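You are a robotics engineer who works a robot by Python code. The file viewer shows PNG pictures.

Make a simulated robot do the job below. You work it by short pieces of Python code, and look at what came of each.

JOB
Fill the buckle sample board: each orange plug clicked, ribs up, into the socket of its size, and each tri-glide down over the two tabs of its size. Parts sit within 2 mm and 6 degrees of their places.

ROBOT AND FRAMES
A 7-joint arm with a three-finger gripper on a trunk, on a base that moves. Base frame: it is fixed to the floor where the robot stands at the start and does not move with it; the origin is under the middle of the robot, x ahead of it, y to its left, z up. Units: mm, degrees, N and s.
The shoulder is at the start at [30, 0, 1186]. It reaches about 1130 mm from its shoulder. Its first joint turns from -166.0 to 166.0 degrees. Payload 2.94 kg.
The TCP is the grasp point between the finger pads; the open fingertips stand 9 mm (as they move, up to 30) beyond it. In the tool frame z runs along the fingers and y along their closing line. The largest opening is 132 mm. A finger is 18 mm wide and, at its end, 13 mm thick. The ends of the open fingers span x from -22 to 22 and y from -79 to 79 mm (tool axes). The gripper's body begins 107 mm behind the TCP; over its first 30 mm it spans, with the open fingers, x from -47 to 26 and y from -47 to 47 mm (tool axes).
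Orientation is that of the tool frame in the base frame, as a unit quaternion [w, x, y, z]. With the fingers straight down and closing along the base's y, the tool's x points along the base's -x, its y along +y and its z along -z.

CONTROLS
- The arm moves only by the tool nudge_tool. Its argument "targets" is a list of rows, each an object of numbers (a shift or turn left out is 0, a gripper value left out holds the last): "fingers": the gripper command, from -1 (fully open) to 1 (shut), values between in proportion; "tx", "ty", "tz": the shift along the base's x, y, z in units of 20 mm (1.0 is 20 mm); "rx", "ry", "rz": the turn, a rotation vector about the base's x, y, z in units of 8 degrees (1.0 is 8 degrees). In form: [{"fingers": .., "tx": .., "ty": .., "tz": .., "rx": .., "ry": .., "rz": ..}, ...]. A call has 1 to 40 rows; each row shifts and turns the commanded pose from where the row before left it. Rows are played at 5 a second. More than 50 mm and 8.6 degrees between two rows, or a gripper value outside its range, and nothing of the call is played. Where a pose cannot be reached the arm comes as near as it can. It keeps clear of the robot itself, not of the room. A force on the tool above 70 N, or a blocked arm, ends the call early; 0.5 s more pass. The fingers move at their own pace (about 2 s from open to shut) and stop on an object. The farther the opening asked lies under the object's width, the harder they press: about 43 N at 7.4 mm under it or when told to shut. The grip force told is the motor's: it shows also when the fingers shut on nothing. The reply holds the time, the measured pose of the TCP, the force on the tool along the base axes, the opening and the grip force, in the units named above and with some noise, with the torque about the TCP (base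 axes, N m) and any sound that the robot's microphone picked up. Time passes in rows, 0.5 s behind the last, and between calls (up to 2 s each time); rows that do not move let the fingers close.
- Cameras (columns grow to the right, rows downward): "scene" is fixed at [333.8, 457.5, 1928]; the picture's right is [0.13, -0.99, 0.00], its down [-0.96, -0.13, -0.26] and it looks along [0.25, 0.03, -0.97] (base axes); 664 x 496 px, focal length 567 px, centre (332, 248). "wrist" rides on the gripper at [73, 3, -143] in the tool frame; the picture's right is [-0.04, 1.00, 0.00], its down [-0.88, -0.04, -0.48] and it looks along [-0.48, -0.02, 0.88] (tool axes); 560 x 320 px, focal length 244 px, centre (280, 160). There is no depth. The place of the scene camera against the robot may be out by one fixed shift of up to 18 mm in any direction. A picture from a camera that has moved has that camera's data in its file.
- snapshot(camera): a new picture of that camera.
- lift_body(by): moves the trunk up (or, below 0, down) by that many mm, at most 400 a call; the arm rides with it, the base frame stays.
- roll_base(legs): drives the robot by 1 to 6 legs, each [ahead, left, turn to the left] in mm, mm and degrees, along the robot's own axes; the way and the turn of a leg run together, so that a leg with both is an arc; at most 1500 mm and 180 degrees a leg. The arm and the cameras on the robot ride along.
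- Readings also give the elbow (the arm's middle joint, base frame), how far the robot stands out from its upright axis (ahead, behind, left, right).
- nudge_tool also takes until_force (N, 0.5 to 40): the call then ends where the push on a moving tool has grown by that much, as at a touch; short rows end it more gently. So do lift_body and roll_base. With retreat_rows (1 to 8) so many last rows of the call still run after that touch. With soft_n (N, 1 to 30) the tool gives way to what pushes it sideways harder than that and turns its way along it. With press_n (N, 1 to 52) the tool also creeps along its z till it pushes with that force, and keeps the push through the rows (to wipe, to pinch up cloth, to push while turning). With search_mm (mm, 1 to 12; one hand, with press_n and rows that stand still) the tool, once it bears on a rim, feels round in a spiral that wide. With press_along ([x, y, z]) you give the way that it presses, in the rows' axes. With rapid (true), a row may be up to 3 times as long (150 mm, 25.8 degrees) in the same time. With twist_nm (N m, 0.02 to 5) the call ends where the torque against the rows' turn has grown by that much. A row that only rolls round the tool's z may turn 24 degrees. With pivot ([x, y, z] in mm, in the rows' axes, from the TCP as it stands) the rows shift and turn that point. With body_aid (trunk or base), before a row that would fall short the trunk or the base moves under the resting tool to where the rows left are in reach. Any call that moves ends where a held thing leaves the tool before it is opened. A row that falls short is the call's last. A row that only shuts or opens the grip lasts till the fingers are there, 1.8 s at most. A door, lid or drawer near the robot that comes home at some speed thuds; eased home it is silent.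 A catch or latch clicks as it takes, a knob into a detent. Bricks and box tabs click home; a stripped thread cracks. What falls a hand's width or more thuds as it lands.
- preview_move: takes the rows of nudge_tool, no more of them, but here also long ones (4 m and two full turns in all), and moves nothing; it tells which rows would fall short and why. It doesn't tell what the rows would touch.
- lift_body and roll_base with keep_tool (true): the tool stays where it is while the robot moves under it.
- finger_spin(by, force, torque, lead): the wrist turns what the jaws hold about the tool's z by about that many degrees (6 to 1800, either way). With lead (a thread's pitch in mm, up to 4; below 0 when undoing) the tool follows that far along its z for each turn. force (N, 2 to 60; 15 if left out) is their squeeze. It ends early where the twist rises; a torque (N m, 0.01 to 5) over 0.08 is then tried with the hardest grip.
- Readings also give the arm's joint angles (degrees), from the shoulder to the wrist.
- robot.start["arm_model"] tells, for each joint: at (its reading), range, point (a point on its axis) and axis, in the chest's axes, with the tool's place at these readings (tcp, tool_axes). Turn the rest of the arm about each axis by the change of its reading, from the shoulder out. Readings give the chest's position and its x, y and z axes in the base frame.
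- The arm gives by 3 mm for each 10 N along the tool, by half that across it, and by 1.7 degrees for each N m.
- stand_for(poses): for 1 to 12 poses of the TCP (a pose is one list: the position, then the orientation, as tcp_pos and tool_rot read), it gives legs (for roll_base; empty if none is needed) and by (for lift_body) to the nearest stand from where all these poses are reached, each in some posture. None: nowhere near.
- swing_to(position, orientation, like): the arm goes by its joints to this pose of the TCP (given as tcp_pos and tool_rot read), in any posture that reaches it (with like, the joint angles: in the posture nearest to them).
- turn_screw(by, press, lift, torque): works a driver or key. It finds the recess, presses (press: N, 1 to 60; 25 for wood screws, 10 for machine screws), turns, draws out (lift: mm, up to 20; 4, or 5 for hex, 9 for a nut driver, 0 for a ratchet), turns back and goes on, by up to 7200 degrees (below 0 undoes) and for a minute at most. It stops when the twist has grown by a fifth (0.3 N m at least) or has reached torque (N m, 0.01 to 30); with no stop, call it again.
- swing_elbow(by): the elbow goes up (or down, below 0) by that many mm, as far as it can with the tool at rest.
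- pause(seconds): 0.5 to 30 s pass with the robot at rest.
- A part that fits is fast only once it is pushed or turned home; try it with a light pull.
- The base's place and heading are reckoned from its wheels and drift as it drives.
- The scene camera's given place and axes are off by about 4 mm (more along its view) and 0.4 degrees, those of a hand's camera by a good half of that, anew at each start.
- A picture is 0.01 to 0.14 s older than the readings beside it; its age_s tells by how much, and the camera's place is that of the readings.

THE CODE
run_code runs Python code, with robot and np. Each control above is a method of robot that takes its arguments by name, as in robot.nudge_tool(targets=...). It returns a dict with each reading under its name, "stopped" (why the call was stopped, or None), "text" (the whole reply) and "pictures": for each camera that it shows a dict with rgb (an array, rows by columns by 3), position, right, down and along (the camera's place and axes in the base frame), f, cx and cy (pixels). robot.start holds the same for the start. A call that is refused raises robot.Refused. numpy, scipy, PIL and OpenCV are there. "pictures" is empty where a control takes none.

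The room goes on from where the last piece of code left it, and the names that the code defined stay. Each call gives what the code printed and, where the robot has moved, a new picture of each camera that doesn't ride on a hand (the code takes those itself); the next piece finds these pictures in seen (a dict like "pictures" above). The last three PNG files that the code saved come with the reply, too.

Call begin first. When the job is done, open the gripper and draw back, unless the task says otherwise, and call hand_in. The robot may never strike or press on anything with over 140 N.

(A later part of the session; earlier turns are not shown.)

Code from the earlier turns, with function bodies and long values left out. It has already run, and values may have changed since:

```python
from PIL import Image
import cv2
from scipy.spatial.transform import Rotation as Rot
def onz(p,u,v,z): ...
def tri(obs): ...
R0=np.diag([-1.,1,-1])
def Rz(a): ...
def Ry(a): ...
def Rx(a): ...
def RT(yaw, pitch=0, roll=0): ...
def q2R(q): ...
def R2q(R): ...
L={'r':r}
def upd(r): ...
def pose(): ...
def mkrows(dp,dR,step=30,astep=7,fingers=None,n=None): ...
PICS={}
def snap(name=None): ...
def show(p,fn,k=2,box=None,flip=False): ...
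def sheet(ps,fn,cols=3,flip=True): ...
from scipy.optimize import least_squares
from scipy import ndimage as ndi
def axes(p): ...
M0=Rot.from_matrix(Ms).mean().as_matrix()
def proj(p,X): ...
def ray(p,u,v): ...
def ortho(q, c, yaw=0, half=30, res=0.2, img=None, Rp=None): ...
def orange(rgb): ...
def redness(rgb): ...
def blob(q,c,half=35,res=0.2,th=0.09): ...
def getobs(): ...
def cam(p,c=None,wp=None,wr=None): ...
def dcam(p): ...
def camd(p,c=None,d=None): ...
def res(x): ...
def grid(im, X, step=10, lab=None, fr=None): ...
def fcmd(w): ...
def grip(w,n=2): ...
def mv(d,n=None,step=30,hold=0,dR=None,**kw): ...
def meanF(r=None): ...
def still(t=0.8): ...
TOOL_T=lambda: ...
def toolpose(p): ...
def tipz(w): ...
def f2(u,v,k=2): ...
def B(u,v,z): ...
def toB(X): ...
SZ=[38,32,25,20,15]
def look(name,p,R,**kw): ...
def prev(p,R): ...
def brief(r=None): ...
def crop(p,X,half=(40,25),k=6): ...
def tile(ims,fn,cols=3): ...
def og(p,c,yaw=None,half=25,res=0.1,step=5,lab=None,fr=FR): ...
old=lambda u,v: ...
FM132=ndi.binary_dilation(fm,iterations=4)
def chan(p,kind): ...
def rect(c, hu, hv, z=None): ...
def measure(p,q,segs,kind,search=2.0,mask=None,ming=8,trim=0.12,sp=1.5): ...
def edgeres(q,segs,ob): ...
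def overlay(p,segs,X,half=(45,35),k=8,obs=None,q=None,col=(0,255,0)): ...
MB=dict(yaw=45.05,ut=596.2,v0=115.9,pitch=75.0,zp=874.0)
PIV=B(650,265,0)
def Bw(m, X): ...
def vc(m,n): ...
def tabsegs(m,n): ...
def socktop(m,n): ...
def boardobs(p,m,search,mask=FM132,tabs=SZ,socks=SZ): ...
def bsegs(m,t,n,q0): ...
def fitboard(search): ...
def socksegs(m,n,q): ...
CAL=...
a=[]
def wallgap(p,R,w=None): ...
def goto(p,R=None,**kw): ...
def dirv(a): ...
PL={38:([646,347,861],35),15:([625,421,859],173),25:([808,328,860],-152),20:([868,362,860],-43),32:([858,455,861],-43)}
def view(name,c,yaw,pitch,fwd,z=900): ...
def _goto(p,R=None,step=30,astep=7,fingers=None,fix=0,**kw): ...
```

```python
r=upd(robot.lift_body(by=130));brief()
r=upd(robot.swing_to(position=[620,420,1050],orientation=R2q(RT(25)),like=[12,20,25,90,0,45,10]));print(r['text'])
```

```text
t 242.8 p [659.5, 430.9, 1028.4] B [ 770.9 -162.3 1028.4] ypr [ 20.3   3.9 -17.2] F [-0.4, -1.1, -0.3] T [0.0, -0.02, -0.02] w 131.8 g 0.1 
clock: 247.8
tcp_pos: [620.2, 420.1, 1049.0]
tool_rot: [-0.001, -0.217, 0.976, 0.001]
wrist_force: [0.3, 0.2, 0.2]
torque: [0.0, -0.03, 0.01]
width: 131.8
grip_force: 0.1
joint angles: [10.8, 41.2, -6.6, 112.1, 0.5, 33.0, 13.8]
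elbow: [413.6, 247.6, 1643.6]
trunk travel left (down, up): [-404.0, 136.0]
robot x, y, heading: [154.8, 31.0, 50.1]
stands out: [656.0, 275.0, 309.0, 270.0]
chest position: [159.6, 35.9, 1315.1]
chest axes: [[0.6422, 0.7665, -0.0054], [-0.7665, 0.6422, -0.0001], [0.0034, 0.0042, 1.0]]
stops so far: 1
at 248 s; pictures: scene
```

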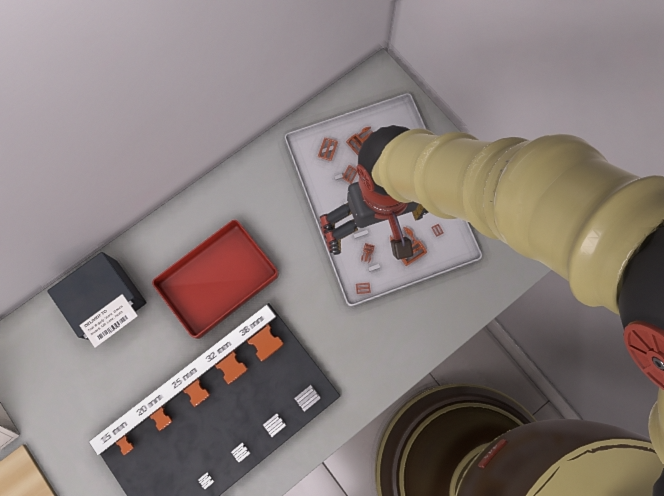

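```python
def ogp(k,n,z,half=(38,28),res=0.125):
    c,yaw=PL[n];c=np.array([c[0],c[1],z],float)
    return og(PICS[k],c,yaw,half,res,5,'%s z%g'%(k,z),(c,yaw))
tile([ogp(k,32,z) for z in (861,867) for k in ('P32a','P32b','P32c','T1')],'a.png',4)
tile([ogp(k,15,z,(24,16),0.08) for z in (859,863) for k in ('P15a','P15b','P15c','T0')],'b.png',4)
```

```text
at 248 s; pictures: a.png, b.png
```

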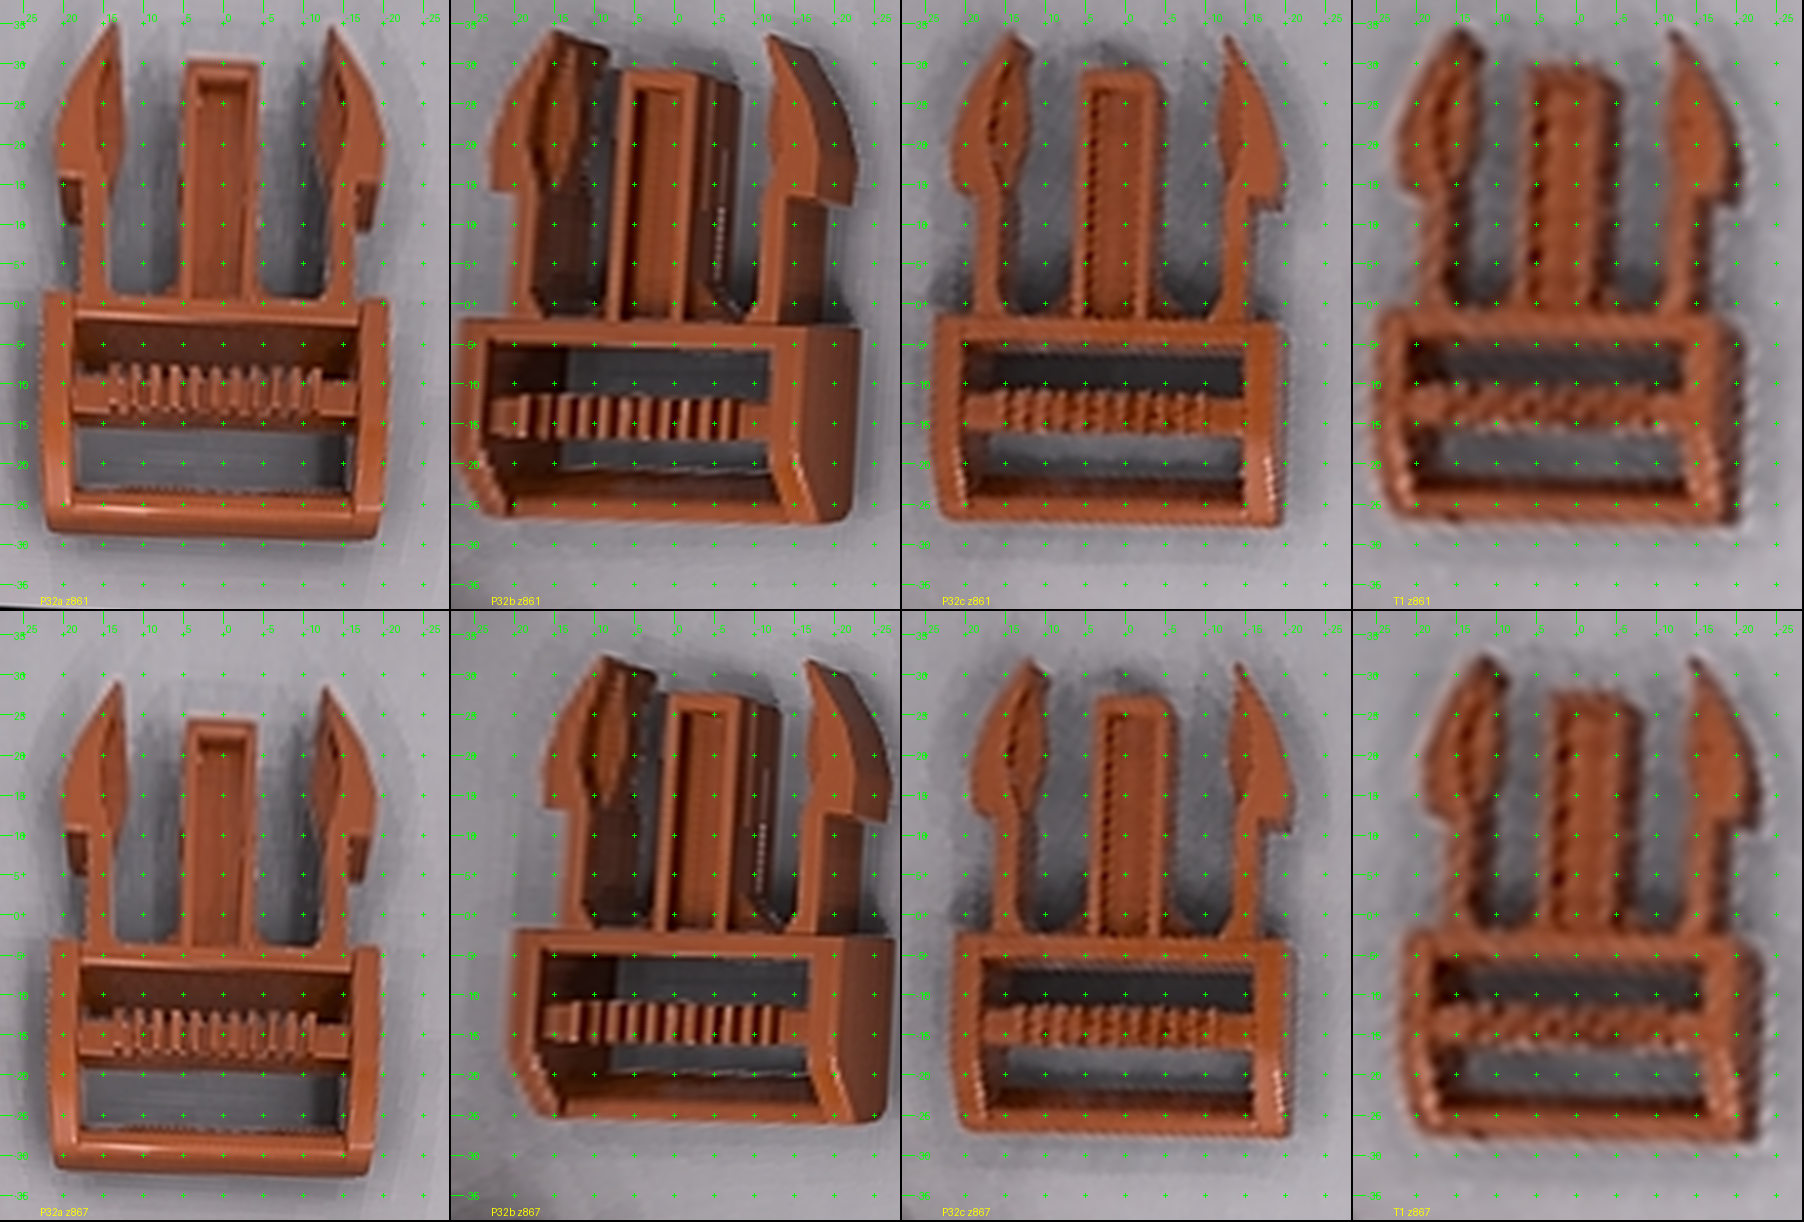

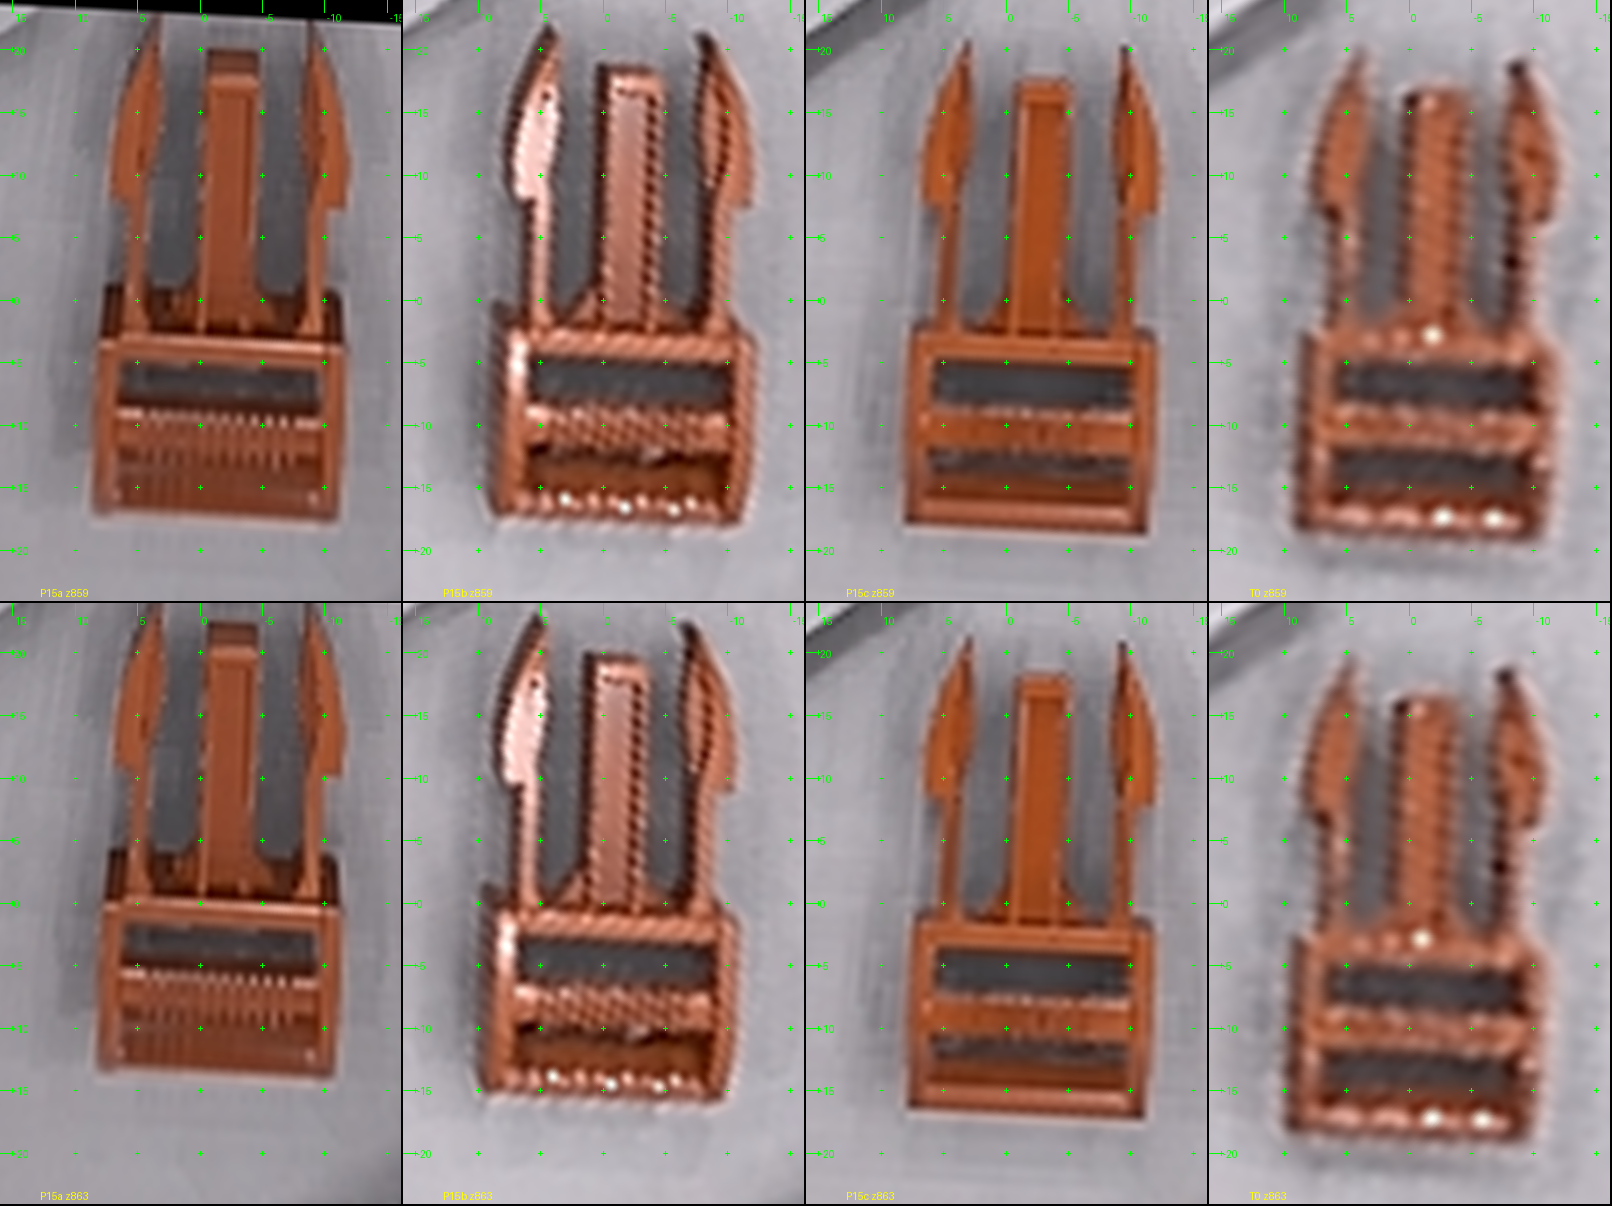

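```python
goto([620,420,1100],RT(25))
r=upd(robot.lift_body(by=-135));brief();print(r['joint angles'])
GL={32:([774,402,857],-24),15:([687,291,857],32),20:([553,427,857],-78),25:([785,474,860],-20),38:([836,526,862],-9)}  # centre, direction of the long bars
goto([760,410,930],RT(25,0))
view('G32c',GL[32][0],66,0,45,897)
view('G32a',GL[32][0],66,-25,40,903)
view('G25a',GL[25][0],66,-25,40,903)
view('G38a',GL[38][0],66,-25,30,903);print(L['r']['joint angles'])
goto([820,490,915],RT(25,0))
view('G38c',GL[38][0],0,0,15,897)
view('G38b',GL[38][0],-9,-25,30,903)
view('G25b',GL[25][0],-20,-25,40,903)
view('G32b',GL[32][0],-24,-25,40,903);print(L['r']['joint angles'])
goto([774,402,930],RT(25,0))
tile([crop(PICS[k],GL[int(k[1:3])][0],(45,40),7) for k in ['G32a','G32b','G32c','G38a','G38b','G38c','G25a','G25b']],'a.png')
```

```text
t 251.4 p [618.6, 418.9, 968.7] B [ 733.5 -141.8  968.7] ypr [25.1 -0.  -0.1] F [-0.4, 0.0, -0.7] T [0.03, 0.0, -0.01] w 131.8 g 0.2 
[10.6, 37.3, -7.6, 112.6, -0.1, 37.2, 14.4]
[17.9, 60.1, -6.1, 78.4, 29.3, 29.2, -57.5]
[14.6, 47.0, 3.1, 92.3, -44.0, 31.7, 96.2]
at 272 s; pictures: scene, a.png
```

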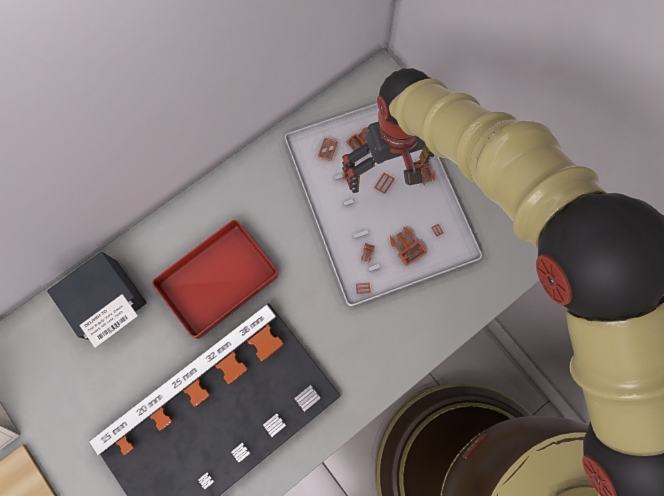

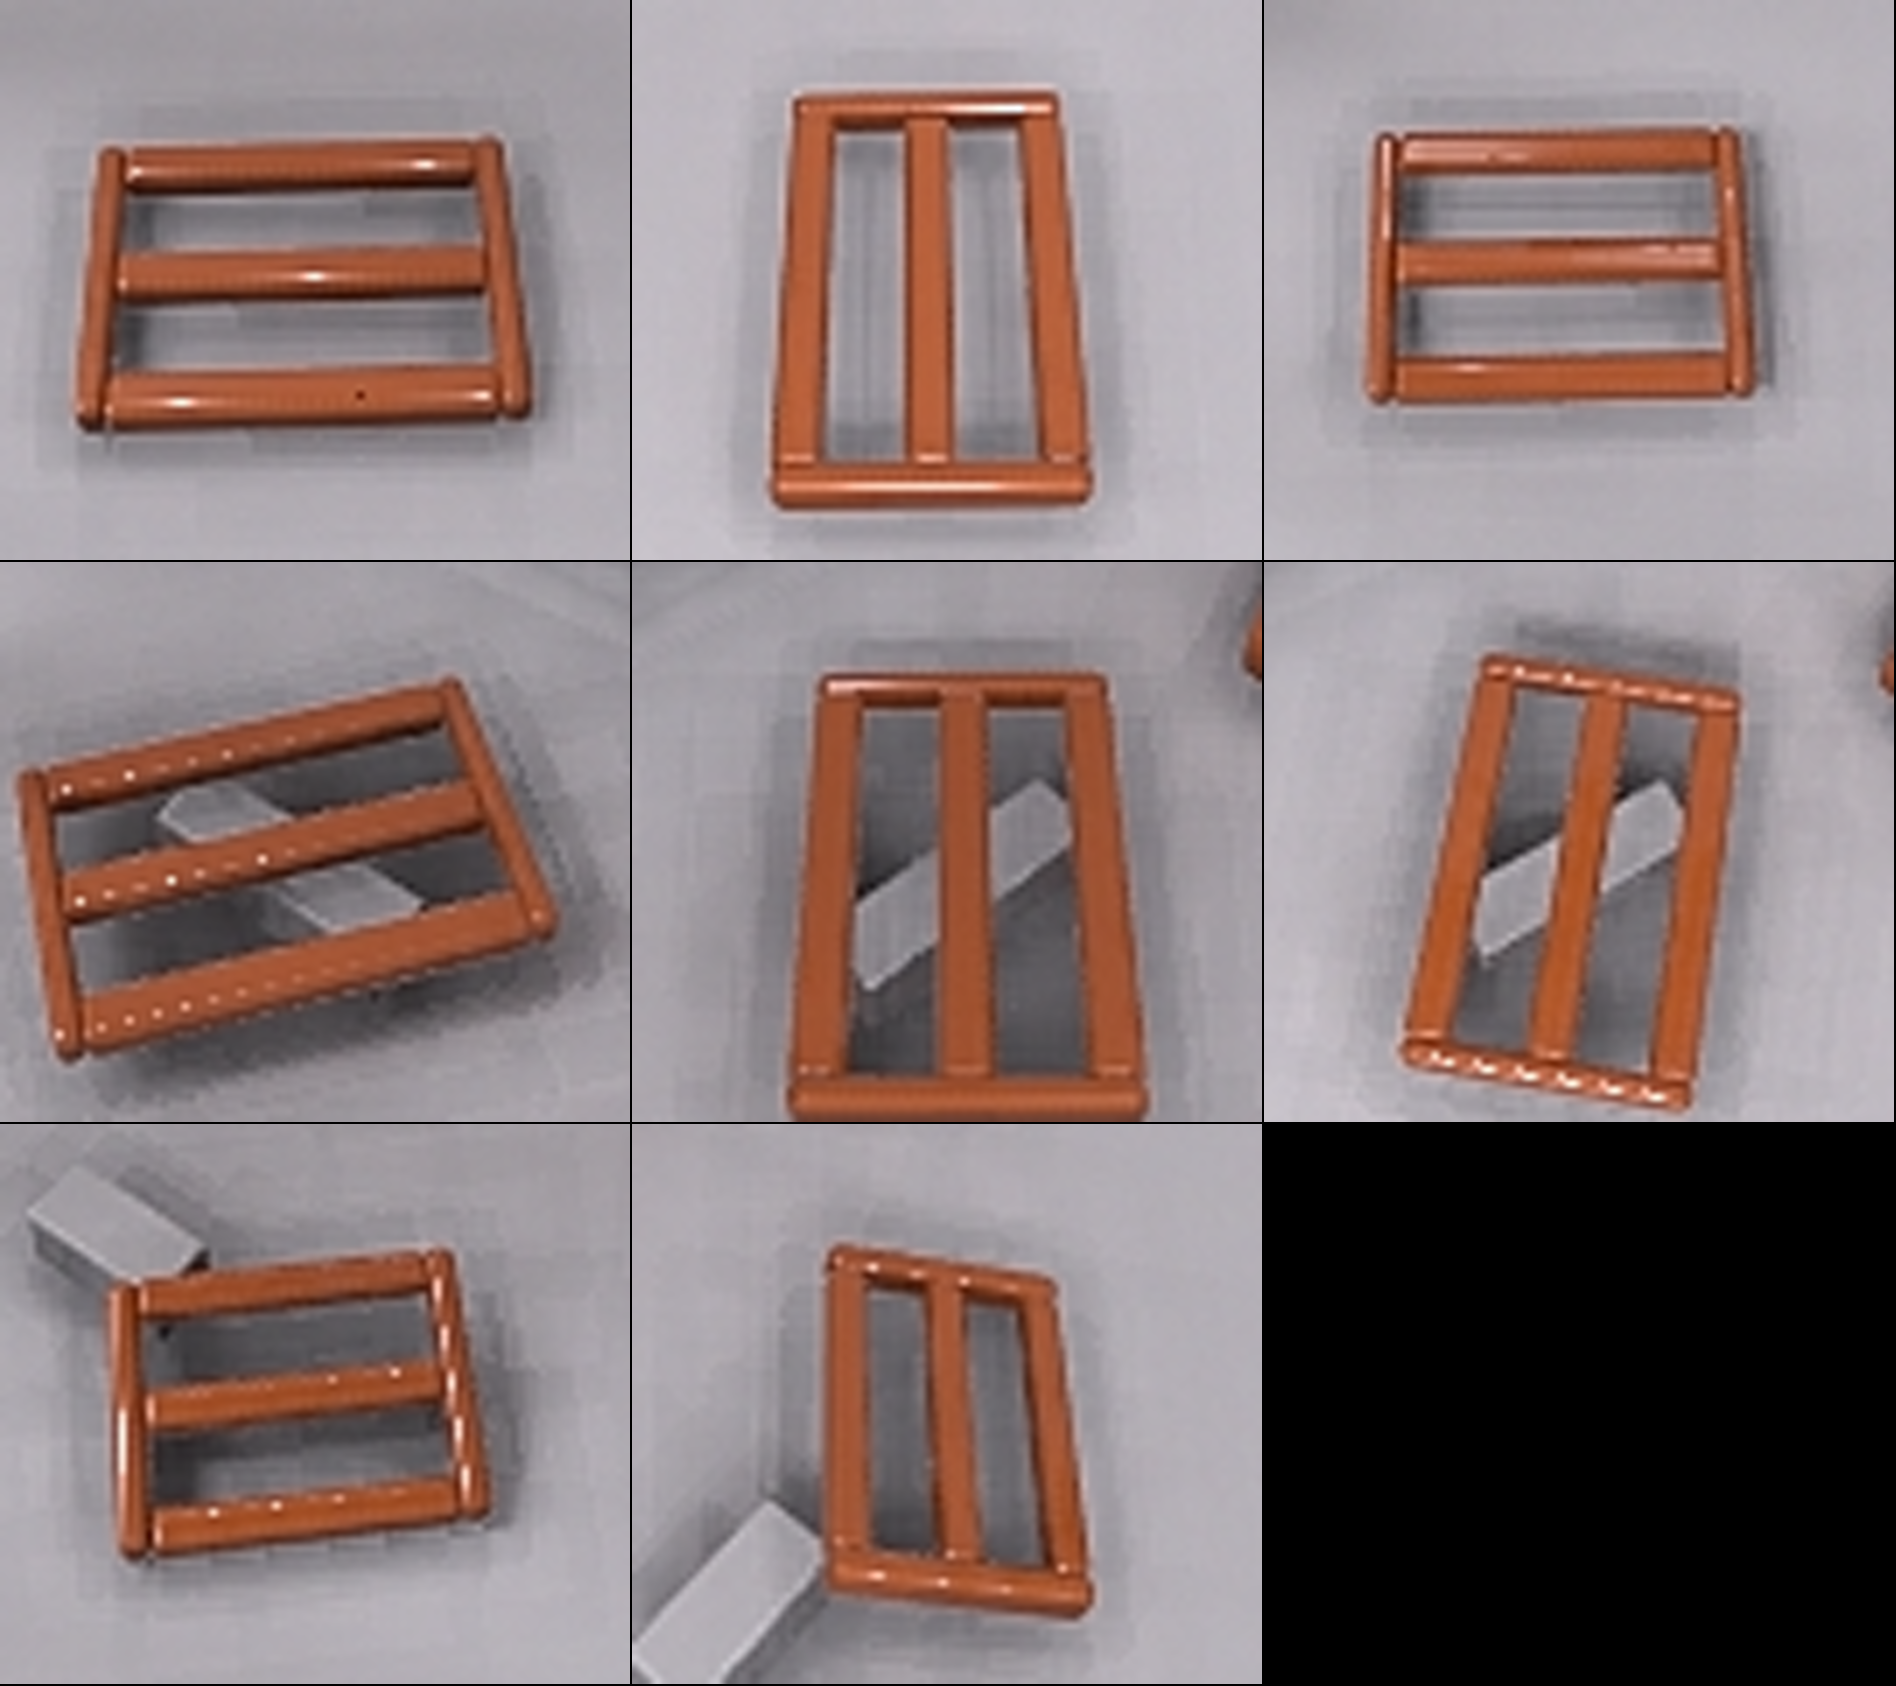

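```python
def chan(p,kind):
    k='ch_'+kind
    if k not in p:
        f=p['rgb'].astype(np.float32);R_,G_,B_=f[...,0],f[...,1],f[...,2]
        p[k]={'lum':f.mean(-1),'red':R_,'rb':R_-B_,'rg':R_-G_,'blue':-B_,'ok':(R_-G_)-0.42*(G_-B_),'rn':255*(R_-G_)/(R_+G_+20)}[kind]
    return p[k]
def P6(x): return np.array(x[:3],float),Rz(x[3])@Rx(x[4])@Ry(x[5])
def barsil(A,Bb,side,h,t,r,camloc):
    # both silhouette edges of a rounded bar (local frame, z up); side = unit vector across the bar
    A=np.array(A,float);Bb=np.array(Bb,float);ax=(Bb-A)/np.linalg.norm(Bb-A)
    n=np.cross(ax,(A+Bb)/2-camloc);n/=np.linalg.norm(n)
    if n@side<0:n=-n
    r=min(r,h,t)
    off=(h-r)*side+(t-r)*np.sign(n[2])*np.array([0,0,1.])+r*n
    return [(A+off,Bb+off,(A+Bb)/2),(A-off,Bb-off,(A+Bb)/2)]
GD={n:dict(a=MB['a%d'%n],hb=1.0+n*0.027,tb=0.9+n*0.02,s=n/2+0.9+n*0.025,hs=0.7+n*0.022,ts=1.1+n*0.022) for n in SZ}
EX=np.array([1.,0,0]);EY=np.array([0,1.,0])
def glidesegs(g,pos,R,q,outer=True):
    cl=R.T@(q['position']-pos);S=[];e=g['s']-g['hs']-1.0
    for x in (-g['a'],0,g['a']): S+=barsil([x,-e,0],[x,e,0],EX,g['hb'],g['tb'],1.0,cl)
    for sg in (1,-1):
        for x0,x1 in ((-g['a']+g['hb']+.7,-g['hb']-.7),(g['hb']+.7,g['a']-g['hb']-.7)):
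            S+=barsil([x0,sg*g['s'],0],[x1,sg*g['s'],0],EY*sg,g['hs'],g['ts'],1.0,cl)[(0 if outer else 1):]
    return np.array(S)@R.T+pos
def robust(e,s=0.25):
    e=e/s;return np.sign(e)*np.sqrt(2*np.log1p(e*e/2))
def fitpart(segf,dims,x6,keys,free=(),fixtilt=False,kind='ok',searches=(3,2,1.3),mask=FM132,zpri=None,vd=0.4,dpri=1.0):
    x6=np.array(x6,float);dims=dict(dims);free=list(free);D=np.zeros((len(keys),3));d0=np.array([dims[k] for k in free])
    for s_ in searches:
        def qq(i,D):
            q=dict(Q[i]);q['position']=q['position']+D[i];return q
        Q=[camd(PICS[k]) for k in keys]
        OB=[measure(PICS[k],qq(i,D),segf(dims,*P6(x6),qq(i,D)),kind,s_,mask,ming=6) for i,k in enumerate(keys)]
        def res(x):
            dm=dict(dims);dm.update(zip(free,x[6:6+len(free)]));D=x[6+len(free):].reshape(-1,3)
            e=np.concatenate([edgeres(qq(i,D),segf(dm,*P6(x[:6]),qq(i,D)),OB[i]) for i in range(len(keys))])
            return np.r_[robust(e,0.25 if s_<2 else 0.6),D.ravel()/vd,x[4:6]/(0.02 if fixtilt else 30),(x[6:6+len(free)]-d0)/dpri,[(x[2]-zpri[0])/zpri[1] if zpri else 0]]
        sol=least_squares(res,np.r_[x6,[dims[k] for k in free],D.ravel()],max_nfev=15)
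        x6=sol.x[:6];dims.update(zip(free,sol.x[6:6+len(free)]));D=sol.x[6+len(free):].reshape(-1,3)
    ne=sum(len(o) for o in OB)
    print('pose',x6.round(2),{k:round(float(dims[k]),2) for k in free},'n',ne,'rms %.2f'%np.sqrt(np.mean(sol.fun[:ne]**2)))
    ims=[overlay(PICS[k],segf(dims,*P6(x6),qq(i,D)),x6[:3],(45,40),5,q=qq(i,D)) for i,k in enumerate(keys)]
    return x6,dims,ims
def coarse(segf,dims,x6,key,kind='ok',rng=5,arng=8,mask=None):
    # grid search of xy and yaw on the edge score
    p=PICS[key] if isinstance(key,str) else key;q=camd(p);img=cv2.GaussianBlur(chan(p,kind),(0,0),0.7);best=None
    d=np.arange(-rng,rng+.01,0.5);DX=np.stack(np.meshgrid(d,d,[0.]),-1).reshape(-1,3)
    for da in np.arange(-arng,arng+.01,2):
        x=np.array(x6,float);x[3]+=da;S=segf(dims,*P6(x),q);I=[];O=[]
        for A,Bb,C in S:
            ax=(Bb-A)/np.linalg.norm(Bb-A);nn=np.cross(ax,A-q['position']);nn/=np.linalg.norm(nn);nn*=np.sign(nn@(C-A))
            for t in np.linspace(.15,.85,max(2,int(np.linalg.norm(Bb-A)/4))):
                I.append(A+(Bb-A)*t+nn*.8);O.append(A+(Bb-A)*t-nn*.8)
        sc=0
        for sg,Pn in ((1,I),(-1,O)):
            uv=proj(q,np.array(Pn)[None]+DX[:,None]);sc=sc+sg*ndi.map_coordinates(img,[uv[...,1],uv[...,0]],order=1).mean(1)
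        i=sc.argmax()
        if best is None or sc[i]>best[0]: x[:3]+=DX[i];best=(sc[i],x)
    return best[1]
GP={}
x=coarse(glidesegs,GD[32],[774,402,856.5,66,0,0],'G32c')
GP[32],GD[32],i1=fitpart(glidesegs,GD[32],x,['G32a','G32b','G32c','T1'],free=GD[32].keys(),searches=(4,3,2,1.3))
x=coarse(glidesegs,GD[38],[836,526,863,81,0,0],'G38c')
GP[38],GD[38],i2=fitpart(glidesegs,GD[38],x,['G38a','G38b','G38c','T1'],free=GD[38].keys(),searches=(4,3,2,1.3))
x=coarse(glidesegs,GD[25],[785,474,860,70,5,-8],'T1')
GP[25],GD[25],i3=fitpart(glidesegs,GD[25],x,['G25a','G25b','P32c','T1'],free=GD[25].keys(),searches=(4,4,3,2,1.3))
tile(i1+i2+i3,'a.png',4)
```

```text
pose [773.77 403.52 856.97  64.18   0.27  -0.2 ] {'a': 11.13, 'hb': 2.06, 'tb': 0.75, 's': 18.07, 'hs': 1.28, 'ts': 1.76} n 397 rms 0.35
pose [832.02 525.59 863.44  78.35   0.37  -0.19] {'a': 12.42, 'hb': 2.31, 'tb': 1.13, 's': 21.18, 'hs': 1.32, 'ts': 1.7} n 398 rms 0.35
pose [783.44 474.38 860.81  69.93   0.25 -19.1 ] {'a': 9.59, 'hb': 1.82, 'tb': 1.0, 's': 14.57, 'hs': 1.36, 'ts': 1.51} n 334 rms 0.39
at 272 s; pictures: a.png
```

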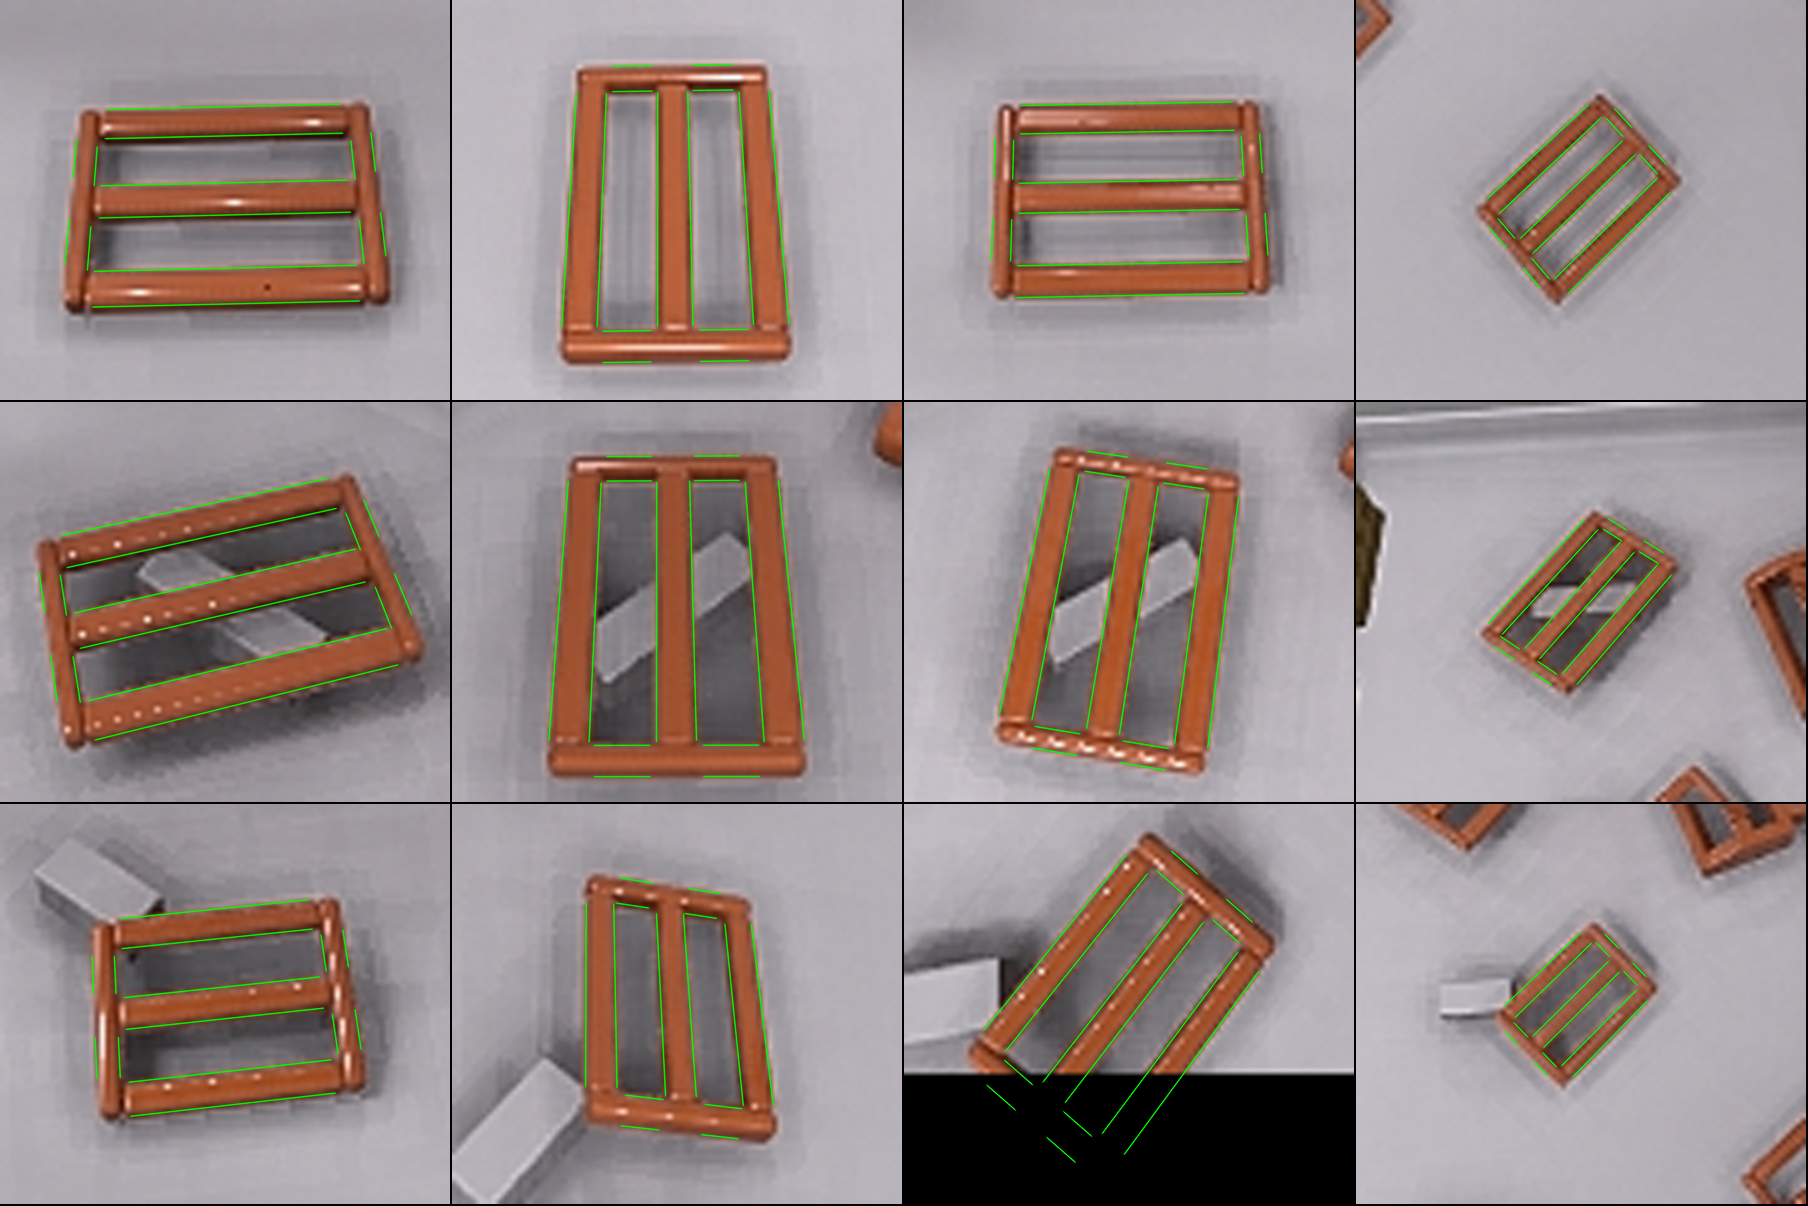

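```python
def glen(n): return 2*(GD[n]['s']+GD[n]['hs'])
def settle(name=None,t=0.5):
    upd(robot.pause(seconds=t));return snap(name)
def servo(p,R,name='cur',n=2,tol=0.5,loc=None):
    # corrects the tool's pose by the fused estimate
    for i in range(n+1):
        pic=settle(name)
        if loc: loc(pic)
        t,Rt=toolpose(pic);d=np.array(p)-t;dR=R@Rt.T;ang=np.degrees(Rot.from_matrix(dR).magnitude())
        if i==n or (np.linalg.norm(d)<tol and ang<0.3): break
        mv(d,dR=dR,n=max(2,int(np.linalg.norm(d)/15)+1))
    return pic
def touchdown(dist=14,f=3,step=1.0):
    r=mv([0,0,-dist],n=int(np.ceil(dist/step)),until_force=f)
    return 'force' in str(r['stopped'])
n=32;x=GP[n]
grip(glen(n)+14)
goto([x[0],x[1],905],RT(x[3]))
p=servo([x[0],x[1],894],RT(x[3]));print(toolpose(p)[0])
print(touchdown(),L['r']['stopped']);p=settle('g32_0');brief();print(toolpose(p)[0])
tile([overlay(p,glidesegs(GD[n],*P6(x),camd(p)),x[:3],(80,50),6)],'a.png',1)
```

```text
[774.1257 404.0388 895.3446]
True stopped in row 13: the force on the tool changed by as much as was asked; the commanded pose now lies on the row's line, as far along as the tool got
t 282.5 p [775.4, 403.1, 884.0] B [ 833.1 -264.   884. ] ypr [64.3  0.4  0.2] F [0.9, -0.3, -0.1] T [0.02, 0.05, 0.0] w 53.4 g 0.0 ['mean force: [0.05, 0.08, 0.09]']
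[774.9414 403.509  884.3882]
at 283 s; pictures: scene, a.png
```

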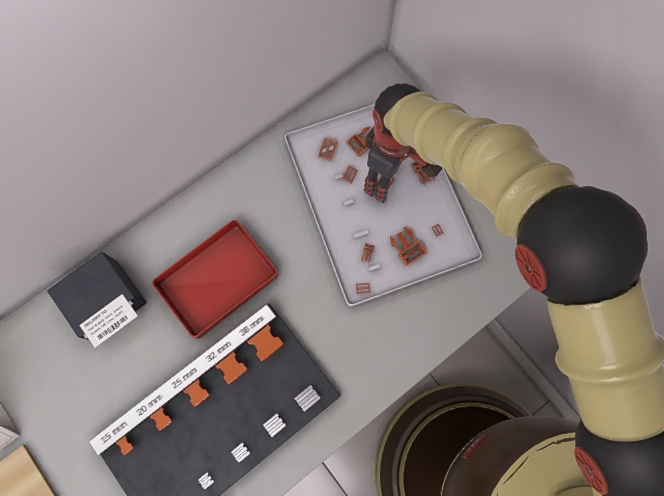

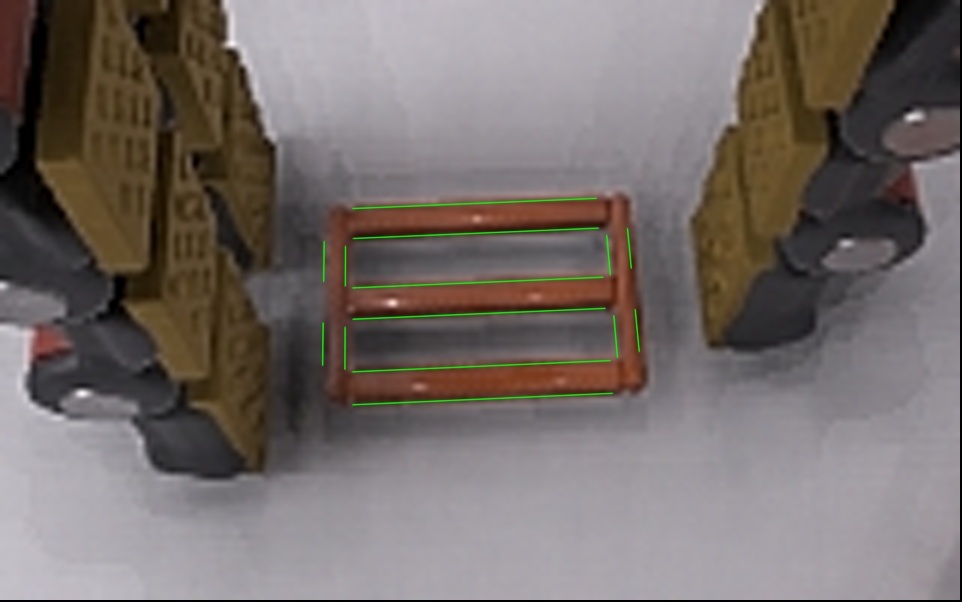

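```python
def handcam(p):
    A=R0@M0@Rot.from_rotvec(np.radians(CAL[:3])).as_matrix()
    return dict(rgb=p['rgb'],position=R0@TOOL_T(),right=A[:,0],down=A[:,1],along=A[:,2],f=p['f']*(1+CAL[6]/100),cx=p['cx']-.5,cy=p['cy']-.5,k1=CAL[7]/100)
def fithand(segf,dims,x6,ps,pri=(3,3,0.3,5,1,1),searches=(2.5,1.5,1.2),kind='ok',mask=None,half=(60,45),quiet=False,xp=None):
    x6=np.array(x6,float);xp=x6.copy() if xp is None else np.array(xp,float)
    if isinstance(ps,dict): ps=[ps]
    q=handcam(ps[0])
    for s_ in searches:
        OB=[measure(p,q,segf(dims,*P6(x6),q),kind,s_,mask,ming=6) for p in ps]
        def res(x):
            S=segf(dims,*P6(x),q)
            return np.r_[robust(np.concatenate([edgeres(q,S,o) for o in OB]),0.25 if s_<2 else 0.6)/np.sqrt(len(ps)),(x-xp)/pri]
        sol=least_squares(res,x6,max_nfev=15);x6=sol.x
    ne=sum(len(o) for o in OB)
    if not quiet: print('hand',x6.round(2),'sd',np.sqrt(np.diag(np.linalg.inv(sol.jac.T@sol.jac))).round(2),'n',ne,'rms %.2f'%np.sqrt(np.mean(sol.fun[:ne]**2)*len(ps)))
    return x6,overlay(ps[-1],segf(dims,*P6(x6),q),x6[:3],half,6,q=q,obs=OB[-1])
gin=lambda g,pos,R,q: glidesegs(g,pos,R,q,outer=False)
h0,i0=fithand(glidesegs,GD[32],[0,0,-27.2,0,0,0],p,pri=(3,3,5,5,.1,.1))
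mv([0,0,0.4])
grip(glen(32)-7,3);brief();p1=settle()
h1,i1=fithand(gin,GD[32],h0,p1,pri=(3,3,5,5,5,5))
mv([0,0,25],n=5);p2=settle();brief()
h2,i2=fithand(gin,GD[32],h1,p2,pri=(3,3,5,5,5,5))
tile([i0,i1,i2],'a.png',2)
```

```text
hand [  0.03   0.44 -27.55   0.28  -0.    -0.03] sd [0.16 0.04 0.36 0.26 0.1  0.1 ] n 96 rms 0.41
t 284.6 p [775.3, 403.2, 884.4] B [ 833.1 -263.8  884.4] ypr [64.3  0.4  0.3] F [0.6, -0.3, 0.6] T [-0.01, 0.0, 0.01] w 38.7 g 29.0 ['mean force: [-0.06, -0.11, 0.84]']
hand [  1.06  -0.13 -30.22  -0.01  -0.55  -3.96] sd [0.27 0.1  0.63 0.69 1.77 0.96] n 83 rms 0.39
t 287.2 p [773.3, 402.9, 909.3] B [ 831.5 -262.6  909.3] ypr [64.3  0.6  0.3] F [-0.1, -0.3, 0.5] T [-0.01, 0.0, -0.02] w 38.7 g 28.8 ['mean force: [0.09, 0.13, -0.03]']
hand [  0.86  -0.07 -30.25   0.57   0.28  -4.52] sd [0.34 0.14 0.79 0.79 1.99 1.13] n 81 rms 0.53
at 287 s; pictures: scene, a.png
```

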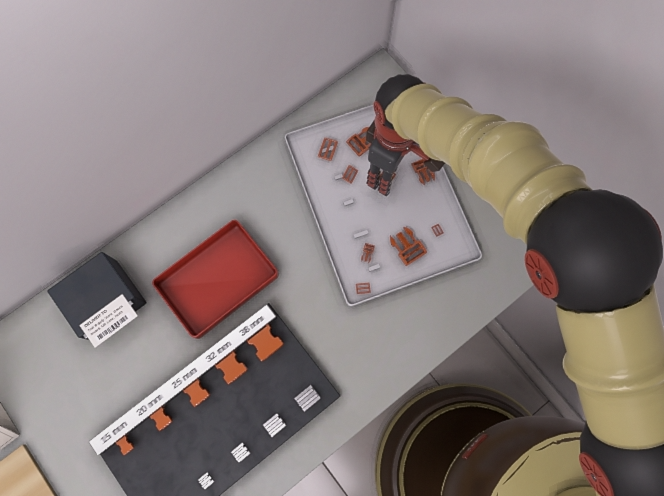

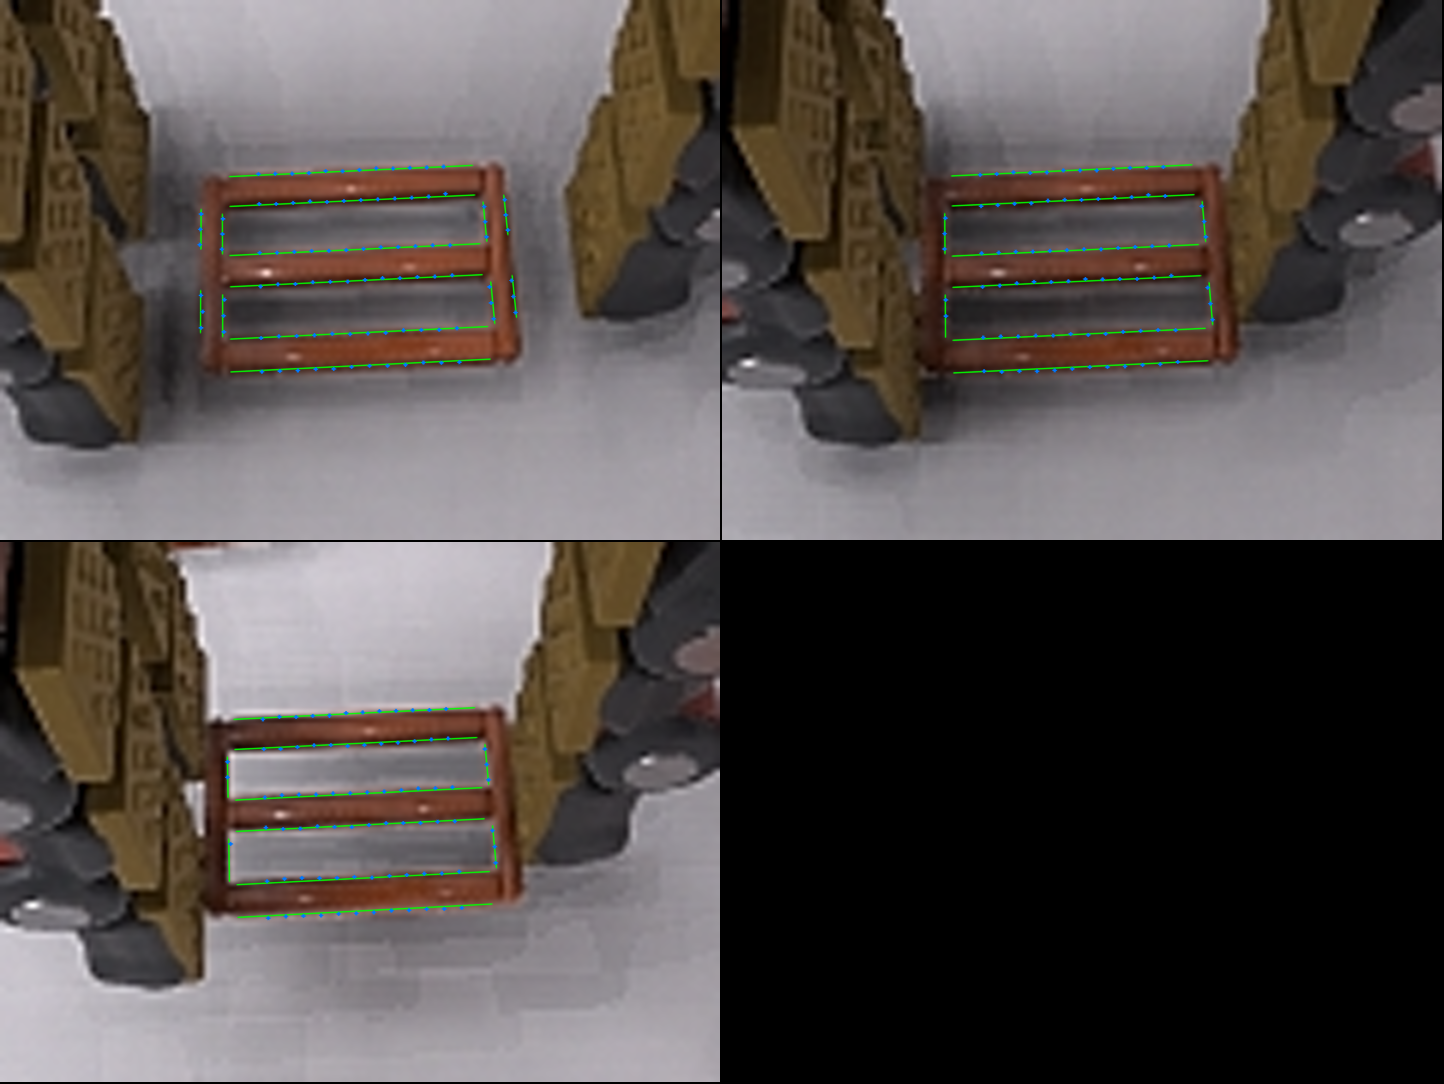

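```python
def handmask(p,w,extra=None):
    q=handcam(p);m=np.zeros((320,560),np.uint8)
    def hull(P):
        uv=proj(q,np.array(P,float));cv2.fillConvexPoly(m,cv2.convexHull(np.round(np.clip(uv,-2000,2000)).astype(np.int32)),1)
    tz=-tipz(w)-1 if w<100 else -10
    for sg,hx in ((1,24),(-1,11)):
        hull([(a*hx,sg*y,z) for a in(1,-1) for y,z in ((w/2-1,tz),(w/2+16,tz),(w/2+26,tz+25),(w/2+36,tz+75),(w/2-1,tz+75))])
        hull([(a*(hx+4),sg*y,z) for a in(1,-1) for y,z in ((w/2,tz+70),(w/2+36,tz+70),(62,110),(15,110))])
    m[288:]=1
    if extra is not None: hull(extra)
    return ndi.binary_dilation(m>0,iterations=2)
def boxpts(h,x0,x1,hy,hz):
    pos,R=P6(h);return np.array([(x,b*hy,c*hz) for x in(x0,x1) for b in(1,-1) for c in(1,-1)])@R.T+pos
HELD={'pts':None}
DONE={'t':[],'s':[]}
def locate(p,quiet=False,searches=(2.5,1.3)):
    w=L['r']['width'];mask=handmask(p,w,HELD['pts']);p['mask']=mask
    p['d']=np.zeros(6)
    for s_ in searches:
        OB=boardobs(p,MB,s_,mask,[n for n in SZ if n not in DONE['t']],[n for n in SZ if n not in DONE['s']]);q0=camd(p)
        for n in DONE['t']:
            S=tabsegs(MB,n)[:8];o=measure(p,q0,S,'lum',s_,mask,ming=18)
            if len(o): OB.append(('t',n,o))
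        SG=[bsegs(MB,t,n,q0) for t,n,o in OB]
        def res(d):
            q=camd(p,None,d)
            return np.r_[robust(np.concatenate([edgeres(q,S,o[2]) for S,o in zip(SG,OB)]+[np.zeros(0)]),0.25 if s_<2 else .6),d[:3]/0.45,d[3:]/0.045]
        sol=least_squares(res,p['d'],max_nfev=12);p['d']=sol.x
    p['OB']=(SG,OB);ne=len(sol.fun)-6
    if not quiet: print('loc',sol.x.round(2),'sd',np.sqrt(np.diag(np.linalg.inv(sol.jac.T@sol.jac)))[:3].round(2),'n',ne,'rms %.2f'%np.sqrt(np.mean(sol.fun[:ne]**2)))
def showloc(p,fn,extra=None,k=3):
    q=camd(p);im=p['rgb'].copy();im[p['mask']^ndi.binary_erosion(p['mask'])]=(0,90,255)
    p2=dict(p,rgb=im);S=[s for G_ in p['OB'][0] for s in G_]+(list(extra) if extra is not None else [])
    X=q['position']+q['along']*100
    Image.fromarray(overlay(p2,S,X,(280,160),k,q=q)).save(fn)
def heldworld(p,h):
    t,Rt=toolpose(p);H=Rt@R0;pos,R=P6(h);return t+H@pos,H@R
def toolfor(h,pos,Rp):
    hp,hR=P6(h);H=Rp@hR.T;return np.array(pos)-H@hp,H@R0
def tabpos(n,z): return Bw(MB,[MB['ut']+MB['du%d'%n],vc(MB,n)+MB['dv%d'%n],z])
def toM(X): return (np.asarray(X)-PIV)@Rz(MB['yaw'])+toB(PIV)
H,im=fithand(gin,GD[32],[0,0,-27.7,0,0,0],[p1,p2],pri=(3,3,.1,5,.1,.1))
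HELD['pts']=boxpts(H,-16,16,21,3)
goto([700,430,960],RT(55))
n=32
t,Rt=toolfor(H,tabpos(n,900),Rz(MB['yaw']))
goto(t+[0,0,30],Rt);goto(t,Rt)
p=settle('cur');locate(p)
pos,R=heldworld(p,H);print(toM(pos).round(2),toM(tabpos(n,900)).round(2))
showloc(p,'a.png',gin(GD[n],pos,R,camd(p)))
```

```text
hand [ -0.09   0.06 -27.7    0.12  -0.    -0.03] sd [0.06 0.08 0.1  0.32 0.1  0.1 ] n 164 rms 0.63
loc [ 0.41 -0.18 -0.27 -0.01  0.03 -0.02] sd [0.14 0.14 0.1 ] n 259 rms 0.69
[597.93 193.08 900.32] [597.48 191.64 900.  ]
at 295 s; pictures: scene, a.png
```

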